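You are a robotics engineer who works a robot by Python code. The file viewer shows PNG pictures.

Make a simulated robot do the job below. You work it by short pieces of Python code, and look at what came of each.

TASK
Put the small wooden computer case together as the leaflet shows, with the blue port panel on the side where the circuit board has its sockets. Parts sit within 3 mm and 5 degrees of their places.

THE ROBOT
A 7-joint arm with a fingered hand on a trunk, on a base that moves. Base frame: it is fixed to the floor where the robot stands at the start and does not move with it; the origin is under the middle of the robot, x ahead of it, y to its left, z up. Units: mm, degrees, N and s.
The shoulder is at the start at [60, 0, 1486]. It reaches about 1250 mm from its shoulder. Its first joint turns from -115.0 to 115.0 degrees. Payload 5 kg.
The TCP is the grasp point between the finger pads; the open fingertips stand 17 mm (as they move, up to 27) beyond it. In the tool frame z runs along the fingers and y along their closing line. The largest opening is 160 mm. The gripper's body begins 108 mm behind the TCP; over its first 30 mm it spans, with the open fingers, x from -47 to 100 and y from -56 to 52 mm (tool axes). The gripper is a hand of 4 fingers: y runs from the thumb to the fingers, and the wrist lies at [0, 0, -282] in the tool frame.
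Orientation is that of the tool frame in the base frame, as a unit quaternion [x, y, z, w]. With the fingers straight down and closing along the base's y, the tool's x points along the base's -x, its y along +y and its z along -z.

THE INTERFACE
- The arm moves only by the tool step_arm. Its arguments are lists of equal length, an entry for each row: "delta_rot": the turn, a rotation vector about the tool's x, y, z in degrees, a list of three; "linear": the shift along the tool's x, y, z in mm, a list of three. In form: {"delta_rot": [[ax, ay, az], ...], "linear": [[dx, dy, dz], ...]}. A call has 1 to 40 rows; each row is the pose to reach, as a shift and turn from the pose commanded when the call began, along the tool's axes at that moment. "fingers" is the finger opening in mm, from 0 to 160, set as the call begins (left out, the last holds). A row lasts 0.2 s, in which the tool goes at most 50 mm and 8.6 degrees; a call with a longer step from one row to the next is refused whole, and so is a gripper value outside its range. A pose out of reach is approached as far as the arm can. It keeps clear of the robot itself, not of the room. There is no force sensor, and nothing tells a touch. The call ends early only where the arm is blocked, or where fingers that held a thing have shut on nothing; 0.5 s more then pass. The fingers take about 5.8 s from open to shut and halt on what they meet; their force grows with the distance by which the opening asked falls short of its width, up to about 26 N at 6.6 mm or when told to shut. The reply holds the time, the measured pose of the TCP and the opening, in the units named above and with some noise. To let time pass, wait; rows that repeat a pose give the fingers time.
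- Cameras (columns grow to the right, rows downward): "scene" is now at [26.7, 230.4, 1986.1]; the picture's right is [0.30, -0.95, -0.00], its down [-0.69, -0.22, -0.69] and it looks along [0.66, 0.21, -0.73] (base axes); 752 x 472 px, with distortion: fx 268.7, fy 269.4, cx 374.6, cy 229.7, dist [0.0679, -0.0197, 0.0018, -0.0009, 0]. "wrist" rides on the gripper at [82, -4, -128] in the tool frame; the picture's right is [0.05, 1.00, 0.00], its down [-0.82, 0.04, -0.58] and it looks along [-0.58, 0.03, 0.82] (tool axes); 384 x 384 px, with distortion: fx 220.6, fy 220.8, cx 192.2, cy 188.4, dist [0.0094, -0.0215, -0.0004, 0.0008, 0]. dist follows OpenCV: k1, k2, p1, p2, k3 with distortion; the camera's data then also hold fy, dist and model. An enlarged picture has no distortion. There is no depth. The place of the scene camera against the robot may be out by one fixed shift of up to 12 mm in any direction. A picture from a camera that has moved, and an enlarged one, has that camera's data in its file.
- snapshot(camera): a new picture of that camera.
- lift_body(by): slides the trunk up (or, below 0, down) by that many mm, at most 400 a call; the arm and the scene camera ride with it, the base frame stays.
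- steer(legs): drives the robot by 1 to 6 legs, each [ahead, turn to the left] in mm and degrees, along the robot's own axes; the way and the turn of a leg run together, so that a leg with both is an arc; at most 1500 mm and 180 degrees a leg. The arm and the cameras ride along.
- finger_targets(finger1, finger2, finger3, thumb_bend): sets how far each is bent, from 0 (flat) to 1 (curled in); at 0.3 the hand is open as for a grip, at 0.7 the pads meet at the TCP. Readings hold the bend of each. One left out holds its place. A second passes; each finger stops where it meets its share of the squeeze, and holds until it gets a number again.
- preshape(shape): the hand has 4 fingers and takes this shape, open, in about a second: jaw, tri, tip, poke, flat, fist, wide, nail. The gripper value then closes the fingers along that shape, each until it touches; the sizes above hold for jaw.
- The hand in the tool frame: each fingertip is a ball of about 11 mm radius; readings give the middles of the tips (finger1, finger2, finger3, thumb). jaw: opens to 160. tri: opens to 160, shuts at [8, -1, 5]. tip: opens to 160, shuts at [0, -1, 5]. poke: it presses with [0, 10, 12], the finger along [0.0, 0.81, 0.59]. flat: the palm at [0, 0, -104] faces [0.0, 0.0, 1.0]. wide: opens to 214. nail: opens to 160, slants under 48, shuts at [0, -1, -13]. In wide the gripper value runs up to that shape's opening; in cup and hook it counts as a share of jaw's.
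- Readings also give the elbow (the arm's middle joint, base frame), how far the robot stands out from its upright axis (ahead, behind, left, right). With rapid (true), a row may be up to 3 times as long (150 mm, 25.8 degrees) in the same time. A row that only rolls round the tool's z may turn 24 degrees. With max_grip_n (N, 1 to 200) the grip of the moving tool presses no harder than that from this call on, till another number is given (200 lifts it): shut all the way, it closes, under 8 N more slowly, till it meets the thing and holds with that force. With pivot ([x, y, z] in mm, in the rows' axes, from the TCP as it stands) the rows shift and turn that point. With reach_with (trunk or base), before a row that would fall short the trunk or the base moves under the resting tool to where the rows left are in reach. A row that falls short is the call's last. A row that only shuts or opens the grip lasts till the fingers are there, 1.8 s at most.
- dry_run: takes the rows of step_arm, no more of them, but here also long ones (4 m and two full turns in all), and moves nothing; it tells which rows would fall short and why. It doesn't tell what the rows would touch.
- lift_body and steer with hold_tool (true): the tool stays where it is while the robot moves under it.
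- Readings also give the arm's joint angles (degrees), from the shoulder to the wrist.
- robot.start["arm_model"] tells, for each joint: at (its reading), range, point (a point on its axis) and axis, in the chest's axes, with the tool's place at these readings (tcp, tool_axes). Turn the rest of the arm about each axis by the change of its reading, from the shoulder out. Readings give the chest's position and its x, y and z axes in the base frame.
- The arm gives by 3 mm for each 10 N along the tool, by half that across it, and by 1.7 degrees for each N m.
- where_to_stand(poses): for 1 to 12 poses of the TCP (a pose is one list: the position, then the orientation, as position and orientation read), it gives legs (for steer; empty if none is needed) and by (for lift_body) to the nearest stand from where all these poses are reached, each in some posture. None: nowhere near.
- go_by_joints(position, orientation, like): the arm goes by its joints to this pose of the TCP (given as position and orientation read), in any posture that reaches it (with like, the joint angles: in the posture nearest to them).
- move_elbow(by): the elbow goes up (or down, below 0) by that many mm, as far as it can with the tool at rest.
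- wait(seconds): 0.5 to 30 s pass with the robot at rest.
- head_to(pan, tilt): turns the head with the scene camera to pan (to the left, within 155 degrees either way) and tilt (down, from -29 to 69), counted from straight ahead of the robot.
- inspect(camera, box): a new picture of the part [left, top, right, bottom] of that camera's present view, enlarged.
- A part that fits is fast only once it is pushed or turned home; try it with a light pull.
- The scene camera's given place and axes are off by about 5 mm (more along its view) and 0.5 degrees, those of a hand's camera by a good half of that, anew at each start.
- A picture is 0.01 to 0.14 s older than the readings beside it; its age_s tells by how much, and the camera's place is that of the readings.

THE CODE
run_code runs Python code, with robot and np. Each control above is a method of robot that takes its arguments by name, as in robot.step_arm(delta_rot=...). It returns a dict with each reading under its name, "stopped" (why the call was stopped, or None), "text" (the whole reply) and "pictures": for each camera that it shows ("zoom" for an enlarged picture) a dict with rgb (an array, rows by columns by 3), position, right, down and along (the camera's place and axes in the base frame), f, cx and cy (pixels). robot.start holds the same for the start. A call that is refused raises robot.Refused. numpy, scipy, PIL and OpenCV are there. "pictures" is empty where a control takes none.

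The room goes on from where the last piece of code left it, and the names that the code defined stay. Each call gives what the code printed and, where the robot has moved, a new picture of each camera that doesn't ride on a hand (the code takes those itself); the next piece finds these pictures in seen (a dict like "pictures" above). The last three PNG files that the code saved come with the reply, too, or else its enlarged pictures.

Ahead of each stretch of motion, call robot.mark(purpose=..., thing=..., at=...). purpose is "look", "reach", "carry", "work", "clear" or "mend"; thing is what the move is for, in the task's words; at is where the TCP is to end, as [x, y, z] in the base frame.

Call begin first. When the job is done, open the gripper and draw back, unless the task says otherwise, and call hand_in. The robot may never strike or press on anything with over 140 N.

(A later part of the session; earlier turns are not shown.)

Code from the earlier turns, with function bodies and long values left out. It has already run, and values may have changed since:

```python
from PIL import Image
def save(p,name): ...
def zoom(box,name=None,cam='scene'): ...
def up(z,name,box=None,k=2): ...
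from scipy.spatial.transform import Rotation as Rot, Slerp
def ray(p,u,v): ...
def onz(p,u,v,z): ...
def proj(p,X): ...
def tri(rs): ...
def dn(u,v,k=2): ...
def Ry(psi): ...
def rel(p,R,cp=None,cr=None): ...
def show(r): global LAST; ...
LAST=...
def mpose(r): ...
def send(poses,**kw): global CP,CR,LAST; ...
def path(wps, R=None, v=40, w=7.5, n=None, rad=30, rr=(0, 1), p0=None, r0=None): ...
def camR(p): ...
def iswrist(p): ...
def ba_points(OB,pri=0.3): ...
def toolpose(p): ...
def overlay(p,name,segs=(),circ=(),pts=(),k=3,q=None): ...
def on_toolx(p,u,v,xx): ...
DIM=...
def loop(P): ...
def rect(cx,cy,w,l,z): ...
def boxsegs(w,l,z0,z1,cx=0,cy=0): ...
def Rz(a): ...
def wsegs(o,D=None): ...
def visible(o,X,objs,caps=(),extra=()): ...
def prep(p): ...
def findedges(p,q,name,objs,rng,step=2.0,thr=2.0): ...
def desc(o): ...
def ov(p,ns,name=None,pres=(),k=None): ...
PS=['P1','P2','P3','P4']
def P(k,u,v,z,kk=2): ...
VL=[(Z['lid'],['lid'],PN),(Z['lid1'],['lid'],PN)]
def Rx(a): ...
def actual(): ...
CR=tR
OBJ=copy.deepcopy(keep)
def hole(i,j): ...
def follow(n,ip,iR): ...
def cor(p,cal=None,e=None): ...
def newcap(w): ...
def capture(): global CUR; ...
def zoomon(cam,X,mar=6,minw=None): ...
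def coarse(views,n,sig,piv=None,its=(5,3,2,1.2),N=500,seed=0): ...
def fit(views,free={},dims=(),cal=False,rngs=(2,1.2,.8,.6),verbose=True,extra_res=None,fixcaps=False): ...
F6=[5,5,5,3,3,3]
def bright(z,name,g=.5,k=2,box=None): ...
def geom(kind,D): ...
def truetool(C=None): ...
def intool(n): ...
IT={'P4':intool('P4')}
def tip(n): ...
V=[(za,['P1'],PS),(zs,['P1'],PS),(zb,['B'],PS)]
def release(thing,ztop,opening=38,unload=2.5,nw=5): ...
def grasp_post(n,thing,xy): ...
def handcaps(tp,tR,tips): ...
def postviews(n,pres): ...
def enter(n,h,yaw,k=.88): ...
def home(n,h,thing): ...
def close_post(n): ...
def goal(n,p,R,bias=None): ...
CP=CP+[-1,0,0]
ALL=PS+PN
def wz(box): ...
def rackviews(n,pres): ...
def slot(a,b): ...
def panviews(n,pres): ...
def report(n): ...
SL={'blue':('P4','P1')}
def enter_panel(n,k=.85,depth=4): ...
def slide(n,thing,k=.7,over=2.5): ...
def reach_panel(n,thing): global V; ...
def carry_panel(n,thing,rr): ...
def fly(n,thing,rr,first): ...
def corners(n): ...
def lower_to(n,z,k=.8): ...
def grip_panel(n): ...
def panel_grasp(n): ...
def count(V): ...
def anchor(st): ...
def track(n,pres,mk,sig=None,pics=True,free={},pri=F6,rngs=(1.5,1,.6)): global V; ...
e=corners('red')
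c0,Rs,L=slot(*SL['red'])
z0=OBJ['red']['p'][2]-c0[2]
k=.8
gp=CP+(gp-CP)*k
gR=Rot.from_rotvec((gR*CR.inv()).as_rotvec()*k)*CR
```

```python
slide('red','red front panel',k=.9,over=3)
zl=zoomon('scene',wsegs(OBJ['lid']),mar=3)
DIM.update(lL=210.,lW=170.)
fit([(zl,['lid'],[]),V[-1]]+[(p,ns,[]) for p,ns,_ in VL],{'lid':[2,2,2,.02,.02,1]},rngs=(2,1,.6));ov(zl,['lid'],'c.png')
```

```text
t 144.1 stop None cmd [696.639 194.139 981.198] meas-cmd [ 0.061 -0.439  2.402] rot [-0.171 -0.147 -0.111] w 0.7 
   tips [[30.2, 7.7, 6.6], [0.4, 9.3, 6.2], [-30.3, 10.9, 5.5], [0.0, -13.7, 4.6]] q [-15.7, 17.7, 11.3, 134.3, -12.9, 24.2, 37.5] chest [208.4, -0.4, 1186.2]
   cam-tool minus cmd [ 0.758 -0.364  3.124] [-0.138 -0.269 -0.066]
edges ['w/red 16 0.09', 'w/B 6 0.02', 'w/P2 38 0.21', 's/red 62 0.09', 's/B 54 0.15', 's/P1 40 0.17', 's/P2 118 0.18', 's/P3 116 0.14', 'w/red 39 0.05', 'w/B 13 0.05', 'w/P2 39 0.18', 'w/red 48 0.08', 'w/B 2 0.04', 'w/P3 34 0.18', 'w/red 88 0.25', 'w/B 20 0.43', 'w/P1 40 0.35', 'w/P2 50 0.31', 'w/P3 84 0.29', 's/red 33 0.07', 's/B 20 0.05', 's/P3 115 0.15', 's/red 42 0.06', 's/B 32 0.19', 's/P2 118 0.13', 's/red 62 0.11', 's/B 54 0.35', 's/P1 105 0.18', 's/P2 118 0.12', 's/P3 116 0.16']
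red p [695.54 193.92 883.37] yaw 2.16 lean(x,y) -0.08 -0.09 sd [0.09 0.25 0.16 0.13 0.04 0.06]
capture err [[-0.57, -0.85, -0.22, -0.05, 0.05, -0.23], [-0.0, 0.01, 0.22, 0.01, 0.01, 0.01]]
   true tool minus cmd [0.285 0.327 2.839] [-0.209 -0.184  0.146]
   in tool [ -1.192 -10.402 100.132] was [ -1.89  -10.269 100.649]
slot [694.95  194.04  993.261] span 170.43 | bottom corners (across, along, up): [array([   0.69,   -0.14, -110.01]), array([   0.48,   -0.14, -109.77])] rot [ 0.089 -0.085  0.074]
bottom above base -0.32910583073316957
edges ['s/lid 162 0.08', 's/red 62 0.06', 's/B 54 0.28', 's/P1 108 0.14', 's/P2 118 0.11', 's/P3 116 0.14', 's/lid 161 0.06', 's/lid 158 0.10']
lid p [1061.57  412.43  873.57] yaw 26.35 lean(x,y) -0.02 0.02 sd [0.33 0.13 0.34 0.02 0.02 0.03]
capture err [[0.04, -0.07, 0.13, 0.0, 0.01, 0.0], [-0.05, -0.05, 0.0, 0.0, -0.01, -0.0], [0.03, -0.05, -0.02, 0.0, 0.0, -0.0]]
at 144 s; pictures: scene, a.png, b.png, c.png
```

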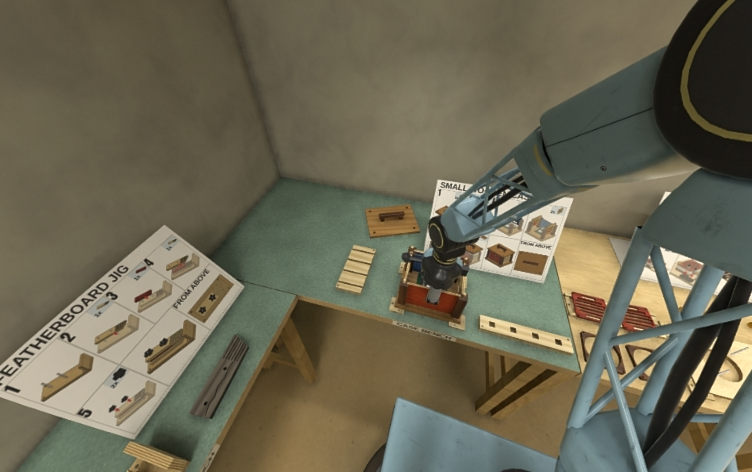

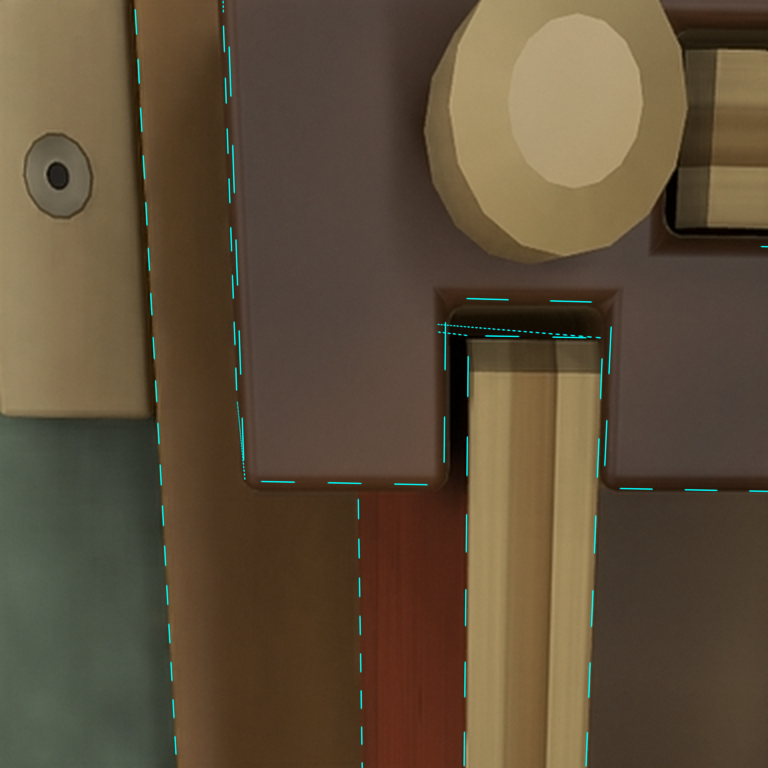

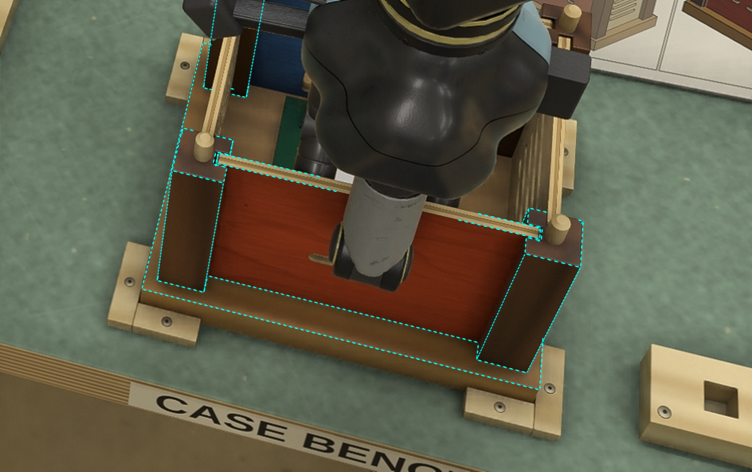

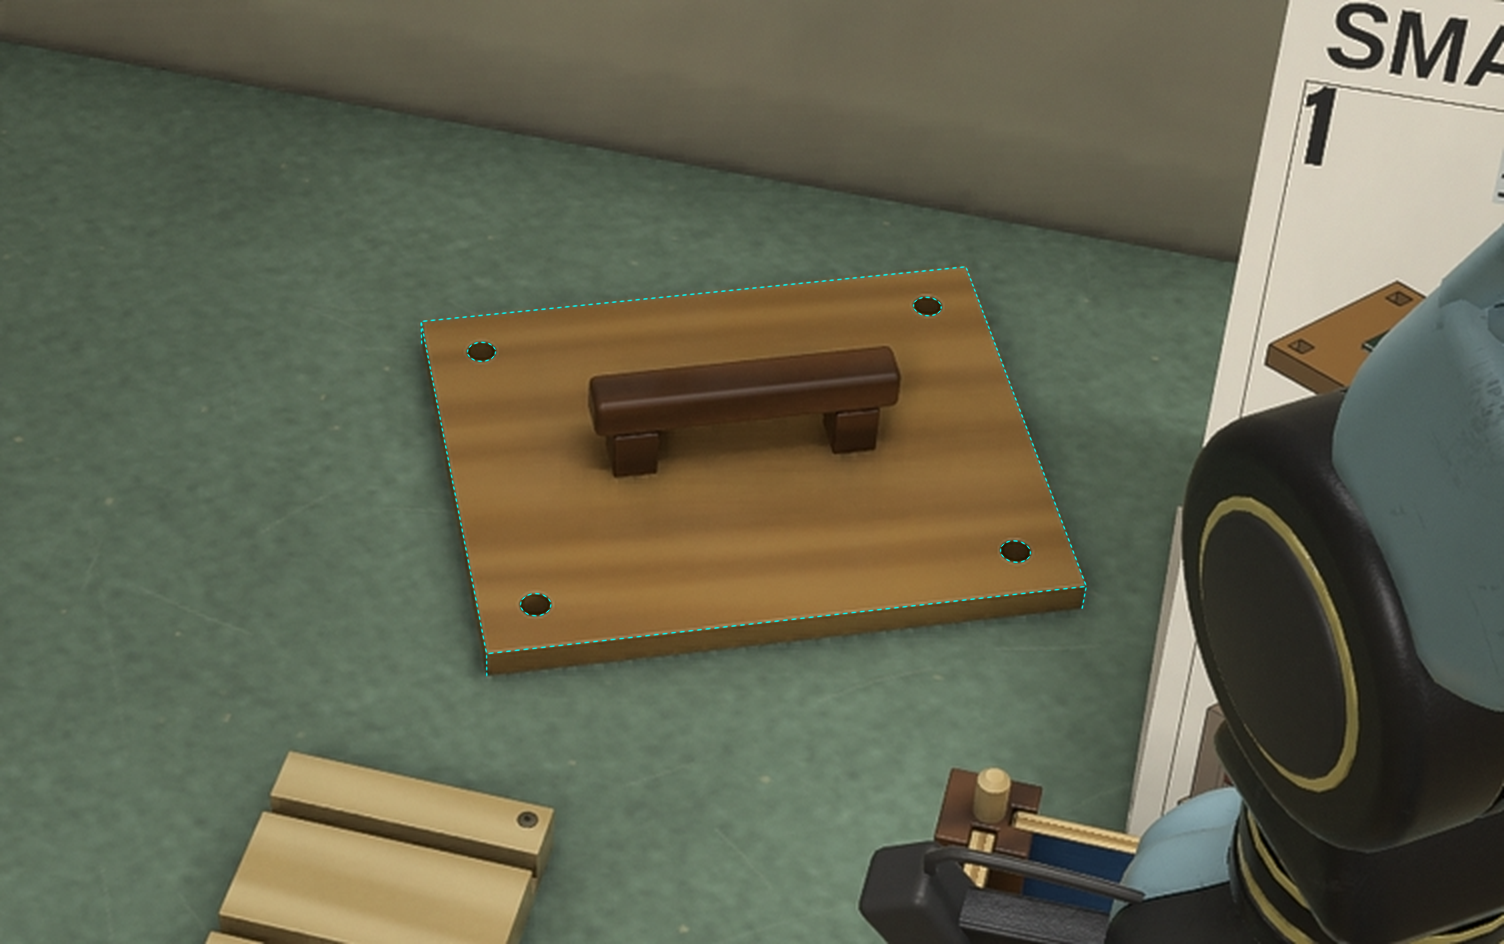

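```python
OBJ['red']['p'][2]=883.5
def onlocal(p,n,uv,ax,val,k=2):
    o,d=ray(cor(p),*dn(*uv,k));Ri=OBJ[n]['R'].inv();o=Ri.apply(o-OBJ[n]['p']);d=Ri.apply(d);return o+d*(val-o[ax])/d[ax]
print('legs',[onlocal(zl,'lid',uv,2,0) for uv in((613,476),(657,472),(833,453),(875,449))])
print('lid lower edge',onlocal(zl,'lid',(780,642),0,-85))
for w in(7,8,9):print(w,'bar low',onlocal(zl,'lid',(750,420),0,-w),'bar front top',onlocal(zl,'lid',(750,387),0,-w),'back top',onlocal(zl,'lid',(745,361),0,w))
DIM['lt']=10.
Rg=Ry(26.35-90)*Rx(-3.5)
pg=OBJ['lid']['p']+[0,0,32]-Rg.apply([0,0,5.5]);print(pg)
ps=path([[CP[0],CP[1],1044],[900,380,1044],pg+[0,0,75],pg+[0,0,40]],Rg,rad=50)+[(pg,Rg)]
rows=[rel(*p) for p in ps];print(robot.dry_run(delta_rot=[x[0] for x in rows],linear=[x[1] for x in rows])['text'])
```

```text
legs [array([-7.219, 47.785,  0.   ]), array([-7.563, 31.852,  0.   ]), array([ -7.437, -32.647,   0.   ]), array([ -7.677, -48.097,   0.   ])]
lid lower edge [-85.      2.507 -11.201]
7 bar low [-7.    -1.106 20.504] bar front top [-7.    -0.222 36.638] back top [ 7.    -1.301 36.123]
8 bar low [-8.    -0.848 21.485] bar front top [-8.     0.035 37.6  ] back top [ 8.    -1.555 35.177]
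9 bar low [-9.    -0.591 22.467] bar front top [-9.     0.291 38.561] back top [ 9.    -1.808 34.232]
[1061.265  412.277  911.057]
every row is in reach
fingertips at the last pose, as now bent (base frame): [[1056.0, 442.0, 905.0], [1070.0, 415.0, 905.0], [1085.0, 389.0, 905.0], [1049.0, 405.0, 906.0]]
at 144 s; pictures: scene
```

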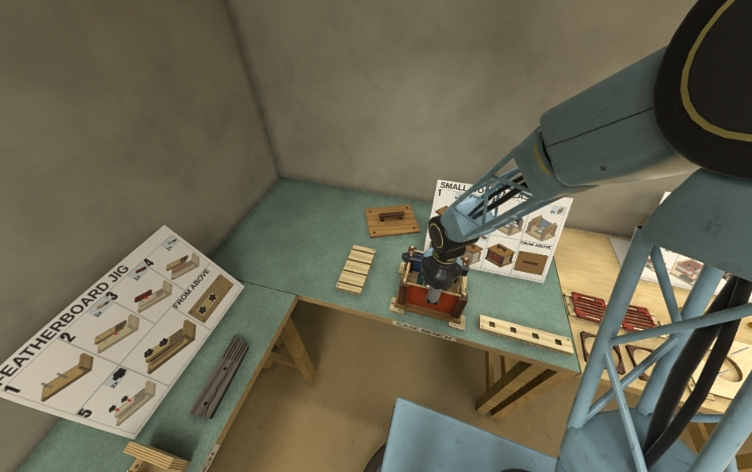

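```python
DIM['lt']=11.5
release('red front panel',1044,opening=32,unload=2.5,nw=3)
Rg=Ry(26.35-90)*Rx(-3.8)
pg=OBJ['lid']['p']+[0,0,30.5]-Rg.apply([0,0,5.5])
robot.mark(purpose='reach',thing='lid',at=list(map(float,pg)))
send(path([[880,365,1046],pg+[0,0,85],pg+[0,0,25]],Rg,rad=45,rr=(0,.8))[:-1]+[(pg+[0,0,z],Rg) for z in (22,10,3,0)])
capture()
VS=[(zoomon('scene',[wsegs(OBJ[m]) for m in PS]),PS+['B'],ALL)]+[(zoomon('scene',wsegs(OBJ[m]),minw=8),[m,'B'],ALL) for m in PS]
fit(VS,{m:[1,1,.1,.2,.2,3] for m in PS},rngs=(2,1,.6));ov(VS[0][0],PS,'b.png',ALL,k=2)
V=[(wz([0,0,384,384]),['lid'],[]),(wz([40,0,200,160]),['lid'],[]),(wz([200,0,360,160]),['lid'],[]),(wz([110,180,270,340]),['lid'],[]),(zoomon('scene',wsegs(OBJ['lid'])),['lid'],[]),VS[0]]
anchor(V);fit(V,{'lid':[2,2,2,.02,.02,1]});IT['lid']=intool('lid');print('bar centre in tool',IT['lid'][0]+IT['lid'][1].apply([0,0,29]))
ov(V[0][0],['lid'],'a.png');
```

```text
t 146.0 stop None cmd [ 696.639  194.139 1044.   ] meas-cmd [-0.939 -0.839 -0.3  ] rot [-0.178 -0.148  0.051] w 30.8 
   tips [[29.9, 26.0, 7.5], [0.0, 25.5, 6.7], [-30.2, 26.3, 6.6], [-0.2, -28.7, 4.3]] q [-13.5, 11.2, 13.6, 132.4, -8.4, 32.2, 33.2] chest [208.7, -0.3, 1186.0]
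t 149.7 stop None cmd [1061.239  412.264  909.556] meas-cmd [-0.639 -0.664 -0.456] rot [ 0.052 -0.098 -0.106] w 30.9 
   tips [[29.9, 26.0, 7.5], [0.0, 25.5, 6.7], [-30.2, 26.3, 6.6], [-0.2, -28.7, 4.3]] q [-20.0, 61.9, 16.6, 60.2, -17.7, 56.3, 10.3] chest [208.8, -0.3, 1185.6]
   cam-tool minus cmd [-0.485 -2.493 -0.613] [ 0.061 -0.123 -0.109]
edges ['s/P1 116 0.13', 's/P2 119 0.17', 's/P3 116 0.11', 's/P4 95 0.13', 's/B 54 0.13', 's/P1 117 0.09', 's/B 17 0.30', 's/P2 119 0.17', 's/B 45 0.15', 's/P3 115 0.10', 's/B 21 0.09', 's/P4 88 0.09']
P1 p [822.57 283.69 883.76] yaw -178.07 lean(x,y) -0.16 0.04 sd [0.22 0.15 0.1  0.07 0.1  0.35]
P2 p [692.17 279.09 883.81] yaw -87.67 lean(x,y) -0.06 0.02 sd [0.16 0.15 0.1  0.08 0.08 0.35]
P3 p [698.   108.84 883.79] yaw 2.06 lean(x,y) -0.01 -0.03 sd [0.15 0.15 0.1  0.07 0.07 0.3 ]
P4 p [828.07 113.11 883.85] yaw 91.79 lean(x,y) -0.06 0.07 sd [0.24 0.18 0.1  0.09 0.11 0.43]
capture err [[0.04, -0.1, 0.07, 0.01, 0.0, -0.0]]
edges ['w/lid 61 0.15', 'w/lid 23 0.10', 'w/lid 20 0.07', 'w/lid 16 0.10', 's/lid 148 0.06', 's/P1 116 0.10', 's/P2 118 0.16', 's/P3 116 0.15', 's/P4 94 0.11', 's/B 54 0.12']
lid p [1061.71  412.38  873.61] yaw 26.34 lean(x,y) -0.02 0.02 sd [0.41 0.14 0.42 0.02 0.02 0.06]
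capture err [[0.59, -1.58, -1.13, 0.14, 0.03, -0.04], [0.05, -0.12, 0.09, 0.01, 0.01, 0.0]]
   true tool minus cmd [-1.002 -0.198 -0.769] [ 0.181 -0.057 -0.054]
bar centre in tool [-0.373  1.024  6.26 ]
at 150 s; pictures: scene, b.png, a.png
```

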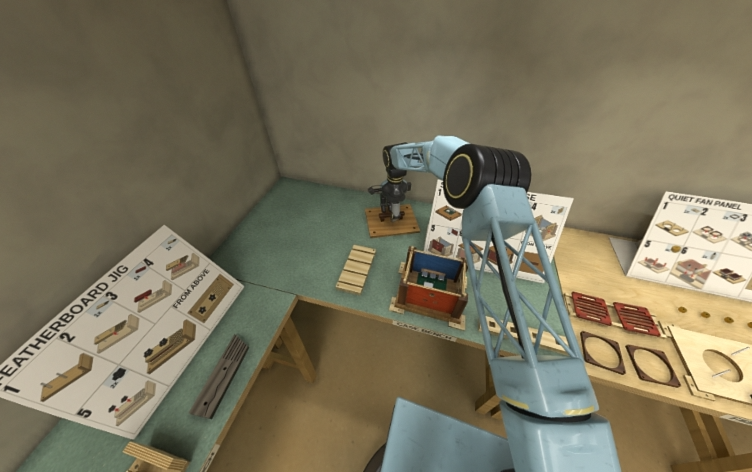

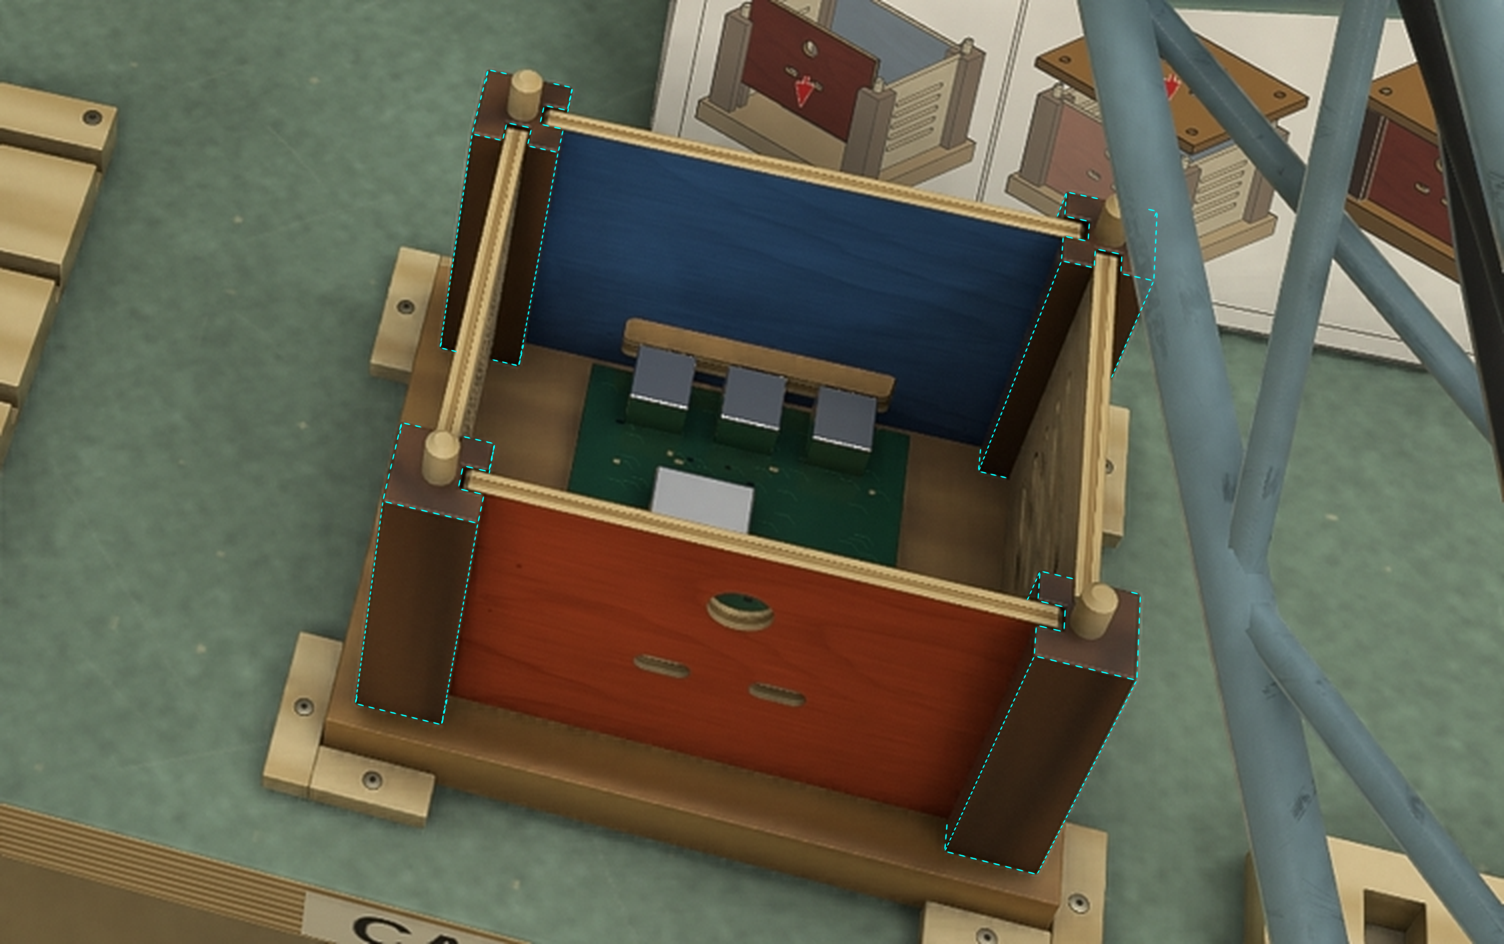

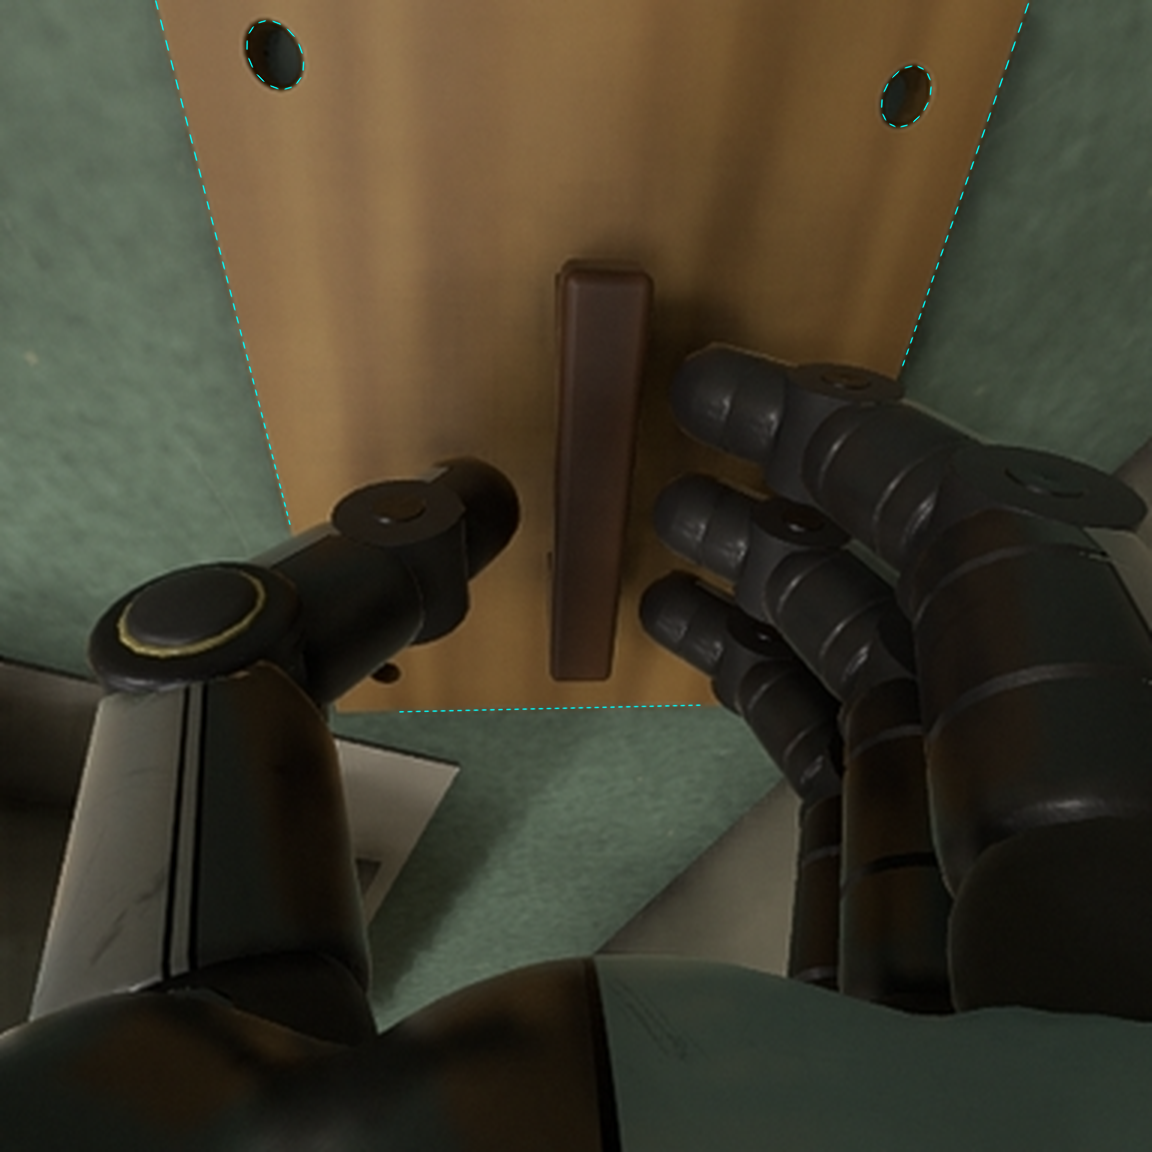

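```python
t=CP+CR.apply([0,1,0])-[0,0,1]
send([(t,CR)]*2,fingers=0,max_grip_n=22)
def lidviews0(n,pres):
    return [(wz([0,0,384,384]),['lid'],[]),(zoomon('scene',wsegs(OBJ['lid'])),['lid'],[]),(wz([40,0,200,160]),['lid'],[]),(wz([200,0,360,160]),['lid'],[]),(wz([110,180,270,340]),['lid'],[]),(zoomon('scene',[wsegs(OBJ[m]) for m in PS]),PS+['B'],ALL)]
capture();V=lidviews0('lid',[]);anchor(V);fit(V,{'lid':[2,2,1,1,1,1]});IT['lid']=intool('lid');print('bar centre in tool',IT['lid'][0]+IT['lid'][1].apply([0,0,29]))
tops=np.array([OBJ[m]['p']+OBJ[m]['R'].apply([0,0,118]) for m in PS]);LC=tops.mean(0)*[1,1,0]+[0,0,993.3+11.5]
loc=np.array([[65,85],[-65,85],[-65,-85],[65,-85.]]);d=tops[:,:2]-LC[:2]
LY=np.degrees(np.arctan2((loc[:,0]*d[:,1]-loc[:,1]*d[:,0]).sum(),(loc*d).sum()));print('lid goal',LC,LY,Rz(LY).inv().apply(tops-LC)[:,:2]-loc)
if 7<LAST['gripper_width']<18:
    robot.mark(purpose='carry',thing='lid',at=list(map(float,LC+[0,0,34])))
    c=CP.copy();send([(c+[0,0,z],CR) for z in(3,9,16,20)])
    ip,iR=IT['lid'];capture();follow('lid',ip,iR);OBJ['lid']['p']+=(CP-CUR['tp'])*.7;V=lidviews0('lid',[]);anchor(V);coarse(V,'lid',[1,1,1,1,1,.5]);fit(V,{'lid':F6});IT['lid']=intool('lid');print('bar centre in tool',IT['lid'][0]+IT['lid'][1].apply([0,0,29]))
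ov(V[0][0],['lid'],'a.png',k=2);ov(V[1][0],['lid'],'b.png',k=1);
```

```text
t 150.6 stop None cmd [1062.133  412.707  908.622] meas-cmd [-1.233 -1.007 -1.322] rot [ 0.052 -0.098 -0.106] w 13.2 
   tips [[29.3, 18.2, 6.8], [-0.3, 18.1, 7.0], [-30.0, 17.5, 7.4], [-0.1, -20.9, 5.2]] q [-20.0, 62.0, 16.5, 60.1, -17.7, 56.3, 10.3] chest [208.9, -0.1, 1185.6]
   cam-tool minus cmd [-0.722 -2.339 -0.578] [ 0.009 -0.051 -0.094]
edges ['w/lid 59 0.15', 's/lid 148 0.07', 'w/lid 23 0.09', 'w/lid 21 0.05', 'w/lid 13 0.05', 's/P1 116 0.11', 's/P2 118 0.17', 's/P3 116 0.14', 's/P4 89 0.12', 's/B 54 0.16']
lid p [1061.31  412.05  873.37] yaw 26.31 lean(x,y) -0.12 0.04 sd [0.41 0.15 0.41 0.08 0.09 0.07]
capture err [[0.83, -1.48, -0.93, 0.12, 0.05, 0.02], [0.1, -0.07, 0.05, 0.01, 0.01, 0.0]]
   true tool minus cmd [-0.849 -0.098 -0.792] [ 0.14  -0.039 -0.074]
bar centre in tool [-0.48  -0.639  5.43 ]
lid goal [ 760.049  196.228 1004.8  ] 1.973074139301419 [[ 0.175  0.354]
 [-0.112  0.19 ]
 [-0.052 -0.273]
 [-0.011 -0.271]]
t 151.7 stop None cmd [1062.133  412.707  928.622] meas-cmd [ 0.567 -1.007 -0.922] rot [ 0.052 -0.098 -0.106] w 13.9 
   tips [[31.1, 17.3, 5.6], [0.5, 15.5, 6.4], [-30.3, 16.4, 6.2], [-0.3, -18.9, 3.6]] q [-20.0, 60.8, 16.7, 59.8, -17.4, 57.7, 10.1] chest [208.9, -0.2, 1185.5]
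   cam-tool minus cmd [-0.218 -3.326 -0.755] [-0.027 -0.147 -0.102]
edges ['w/lid 58 0.13', 's/lid 148 0.08', 'w/lid 23 0.10', 'w/lid 21 0.05', 'w/lid 12 0.05', 's/P1 117 0.10', 's/P2 118 0.15', 's/P3 116 0.12', 's/P4 98 0.12', 's/B 54 0.15']
lid p [1061.71  411.74  893.9 ] yaw 26.31 lean(x,y) 0.19 0.14 sd [0.46 0.15 0.45 0.08 0.09 0.07]
capture err [[1.15, -1.92, -1.26, 0.17, 0.08, 0.04], [0.08, -0.05, 0.06, 0.0, 0.01, 0.0]]
   true tool minus cmd [-0.318 -0.324 -1.   ] [ 0.161 -0.14  -0.076]
bar centre in tool [-0.515 -0.592  4.688]
at 152 s; pictures: scene, a.png, b.png
```

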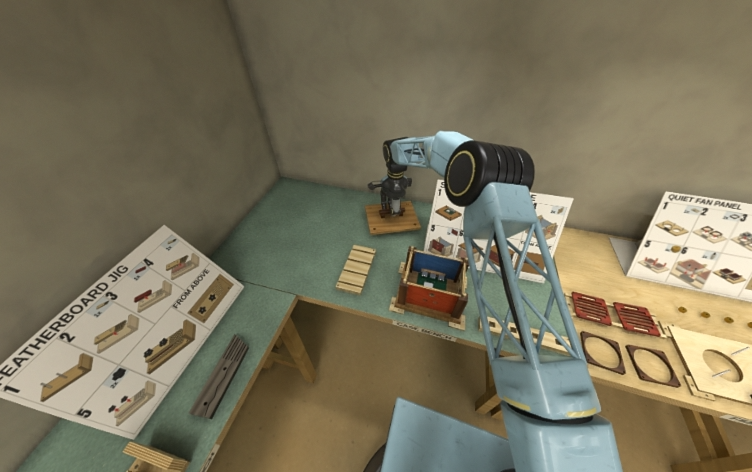

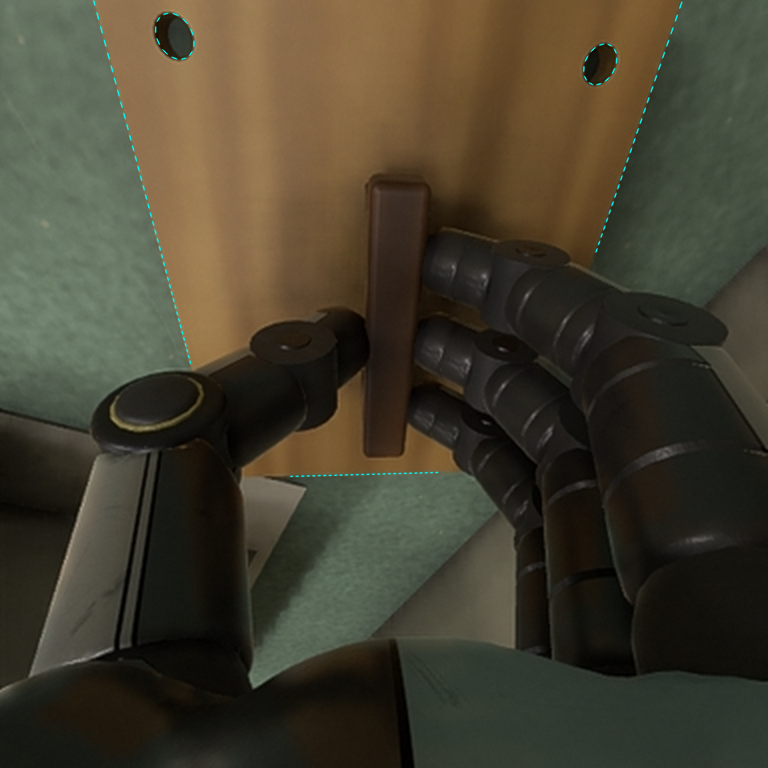

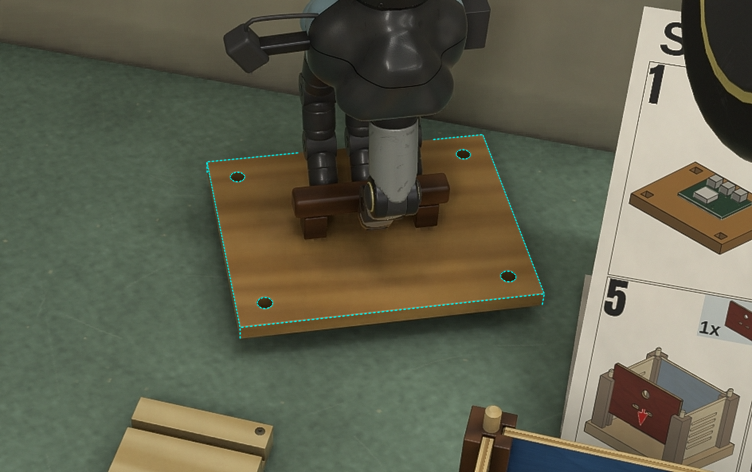

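```python
gp,gR=goal('lid',LC+[0,0,15+7],Rz(LY),bias=np.array([-.5,-.5,-.7]));c=CP.copy()
ps=path([[1045,425,1078],[815,405,1088],gp+[0,0,22],gp],gR,rad=70,v=36,rr=(.05,.7))
def clear_of(ps):
    ip,iR=IT['lid'];E=np.array([(x,y,-11.5) for x in np.linspace(-85,85,12) for y in np.linspace(-105,105,12)]);m=1e9;m2=1e9
    for p,R in ps:
        X=p+R.apply(ip+iR.apply(E));dy=np.maximum(X[:,1]-258,0);dx=np.maximum(905+(X[:,2]-864)*.483-X[:,0],0)*.9
        m=min(m,np.hypot(dx,dy).min())
        k=(X[:,0]<860)&(X[:,1]<320)
        if k.any(): m2=min(m2,X[k,2].min()-1008.3)
    return m,m2
cl=clear_of(ps);rows=[rel(*p) for p in ps];dr=robot.dry_run(delta_rot=[x[0] for x in rows],linear=[x[1] for x in rows])['text'];print(len(ps),cl,dr[:40])
def lidviews(n,pres):
    ns=['lid','B']+PS;o=OBJ['lid'];hs=[o['p']+o['R'].apply([*l,0]) for l in loc]
    zz=[wz([0,0,384,384]),zoomon('scene',np.r_[wsegs(o).reshape(-1,3),wsegs(OBJ['B']).reshape(-1,3)])]+[zoomon('wrist',[h_],minw=5) for h_ in hs[:2]]+[wz([110,180,270,340])]
    zz+=[zoomon('scene',[h_-[0,0,25]],minw=8) for h_ in hs]
    return [(z,ns,pres) for z in zz]
def track_lid():
    global V
    ip,iR=IT['lid'];capture();follow('lid',ip,iR);OBJ['lid']['p']+=(CP-CUR['tp'])*[.7,.8,.3]
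    V=lidviews('lid',ALL);Vs=[v for v in V if not iswrist(v[0])]
    coarse(Vs,'lid',[1,1,1,.7,.7,.4]);fit(Vs,{'lid':[1.5,1.5,1.5,1,1,1]},verbose=False);anchor(V)
    fit(V,{'lid':F6},rngs=(1.5,1,.6));IT['lid']=intool('lid');print('in tool',IT['lid'][0],'was',ip)
    o=OBJ['lid'];print('holes minus pins (x,y), underside over post tops:\n',np.array([o['p']+o['R'].apply([*l,-DIM['lt']]) for l in loc])-np.c_[tops[:,:2],[993.3]*4])
    ov(V[1][0],V[1][1],'b.png',ALL,k=2)
    Image.fromarray(np.hstack([ov(V[i][0],V[i][1],None,ALL,k=2) for i in(3,2)])).save('a.png')
if cl[0]>18 and cl[1]>4 and dr.startswith('every'):
    robot.mark(purpose='carry',thing='lid',at=list(map(float,gp-[0,0,22])))
    send(ps);track_lid()
```

```text
18 (np.float64(23.353908498592943), np.float64(7.7000000000000455)) every row is in reach
fingertips at the 
t 155.8 stop None cmd [ 760.776  197.241 1061.22 ] meas-cmd [ 0.024 -2.241 -1.22 ] rot [ 0.217  0.102 -0.217] w 13.9 
   tips [[31.1, 17.3, 5.6], [0.5, 15.5, 6.4], [-30.3, 16.4, 6.2], [-0.3, -18.9, 3.6]] q [-11.0, 15.3, 13.3, 123.3, -7.6, 38.1, 27.4] chest [208.9, -0.8, 1184.8]
   cam-tool minus cmd [-0.371 -3.428 -2.336] [ 0.227  0.097 -0.177]
edges ['w/lid 58 0.14', 's/lid 143 0.10', 's/B 40 0.34', 's/P2 86 0.23', 's/P3 82 0.19', 'w/lid 17 0.07', 'w/lid 16 0.19', 'w/lid 13 0.04', 's/lid 53 0.14', 's/lid 49 0.07', 's/B 19 0.16', 's/P2 86 0.13', 's/lid 50 0.06', 's/B 20 0.10', 's/P3 82 0.14', 's/lid 44 0.09']
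lid p [ 760.15  195.51 1026.73] yaw 1.75 lean(x,y) 0.18 -0.34 sd [0.21 0.07 0.29 0.07 0.06 0.04]
capture err [[0.37, -0.71, -2.4, 0.05, 0.01, 0.01], [0.03, -0.12, 0.07, 0.01, 0.0, 0.0]]
   true tool minus cmd [-0.253 -1.333 -0.833] [ 0.281  0.086 -0.18 ]
in tool [-0.625 -2.827 33.537] was [-0.577 -2.733 33.609]
holes minus pins (x,y), underside over post tops:
 [[ 0.232 -1.249 22.246]
 [ 0.498 -0.58  22.624]
 [-0.229 -0.138 21.615]
 [-0.254 -0.636 21.237]]
at 156 s; pictures: scene, b.png, a.png
```

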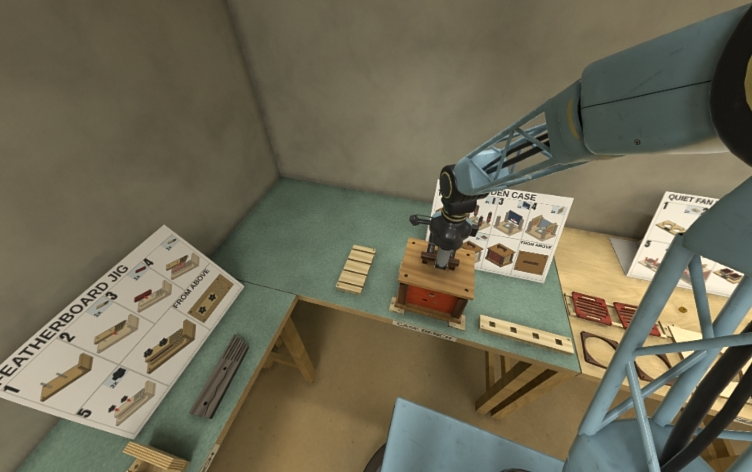

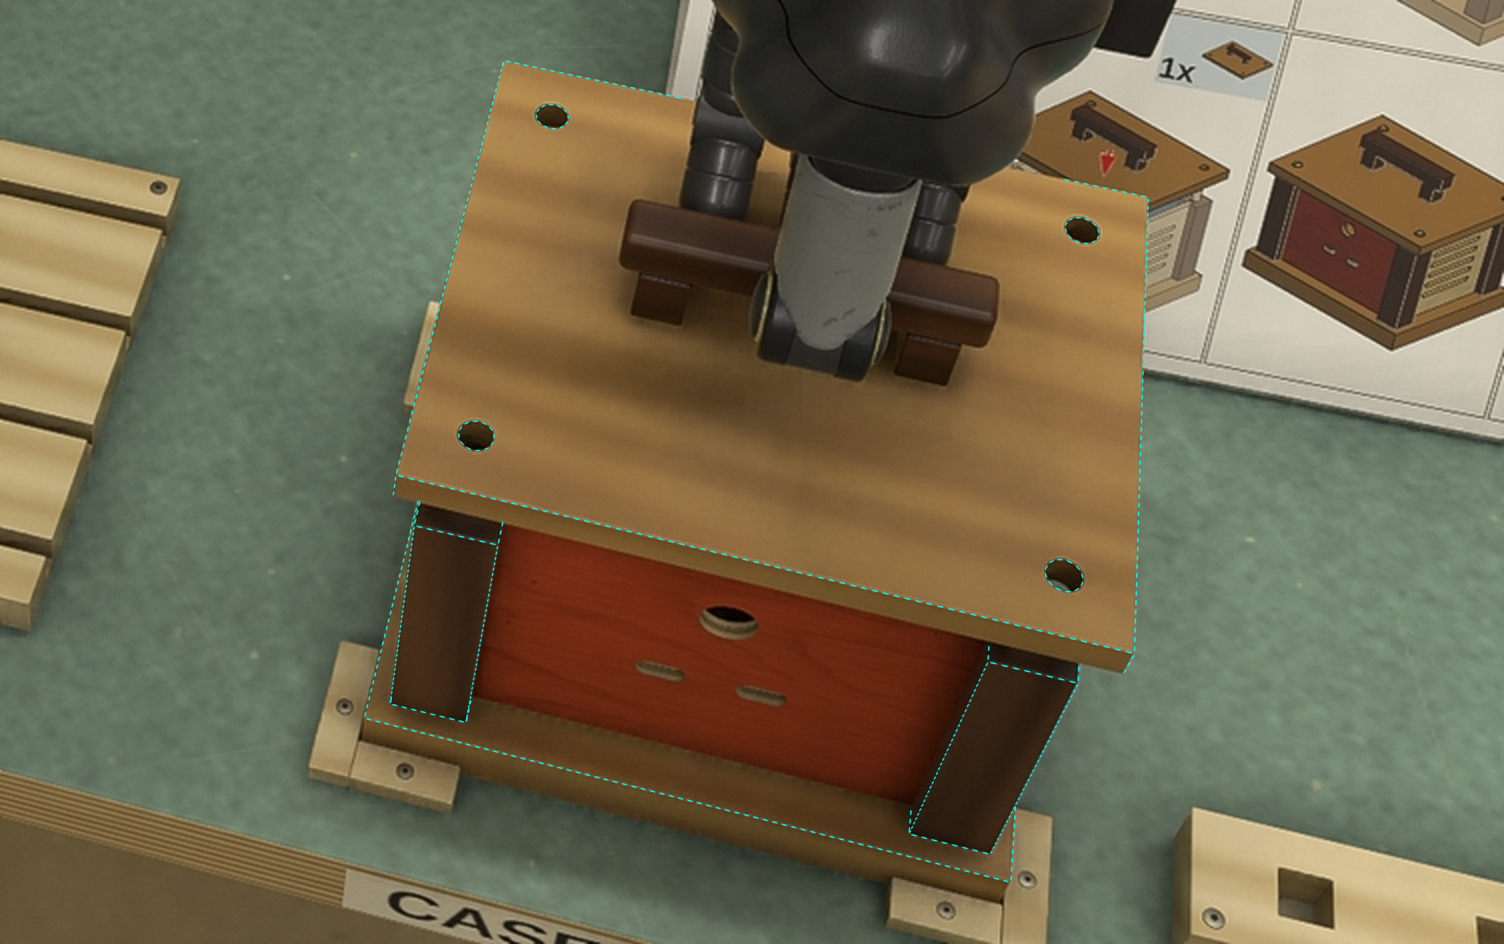

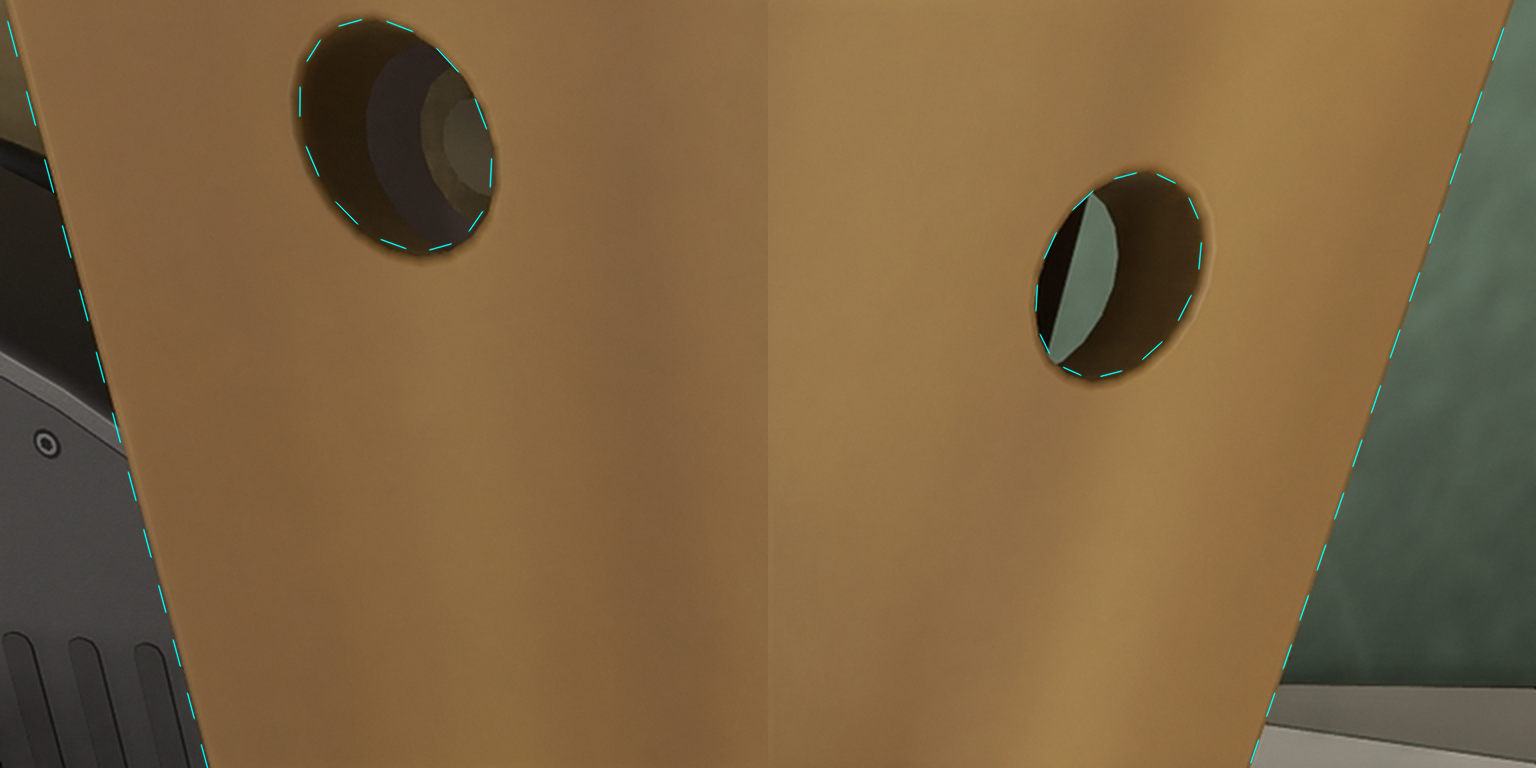

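```python
z0=OBJ['lid']['p'][2]-LC[2];gp,gR=goal('lid',LC+[0,0,z0],Rz(LY));k=.55
gp=CP+(gp-CP)*k;gR=Rot.from_rotvec((gR*CR.inv()).as_rotvec()*k)*CR
send([(gp-[0,0,z],gR) for z in(2,5,8,11,14)])
track_lid()
```

```text
t 157.2 stop None cmd [ 760.66   197.748 1047.215] meas-cmd [-0.76  -1.548  0.285] rot [-0.02   0.111  0.133] w 13.9 
   tips [[31.1, 17.3, 5.6], [0.5, 15.5, 6.4], [-30.3, 16.4, 6.2], [-0.3, -18.9, 3.6]] q [-11.9, 16.6, 12.9, 123.6, -9.0, 36.7, 28.6] chest [208.9, -0.9, 1184.8]
   cam-tool minus cmd [ 0.557 -0.884  0.378] [-0.126  0.026  0.223]
edges ['w/lid 58 0.15', 's/lid 144 0.10', 's/B 39 0.30', 's/P2 64 0.23', 's/P3 76 0.15', 'w/lid 17 0.11', 'w/lid 16 0.19', 'w/lid 13 0.04', 's/lid 52 0.11', 's/lid 49 0.09', 's/B 22 0.09', 's/P2 64 0.11', 's/lid 51 0.06', 's/B 20 0.13', 's/P3 75 0.14', 's/lid 46 0.09']
lid p [ 760.28  196.97 1014.22] yaw 2.16 lean(x,y) 0.10 0.28 sd [0.21 0.07 0.29 0.07 0.06 0.04]
capture err [[-0.37, -0.48, -0.82, 0.04, -0.04, -0.01], [0.07, -0.07, -0.0, 0.0, 0.0, -0.0]]
   true tool minus cmd [-0.019  0.025  0.674] [-0.087  0.064  0.209]
in tool [-0.696 -2.891 33.552] was [-0.625 -2.827 33.537]
holes minus pins (x,y), underside over post tops:
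 [[-0.233  0.527  8.88 ]
 [ 0.064  0.286  9.141]
 [ 0.532  0.768  9.954]
 [ 0.477  1.18   9.692]]
at 157 s; pictures: scene, b.png, a.png
```

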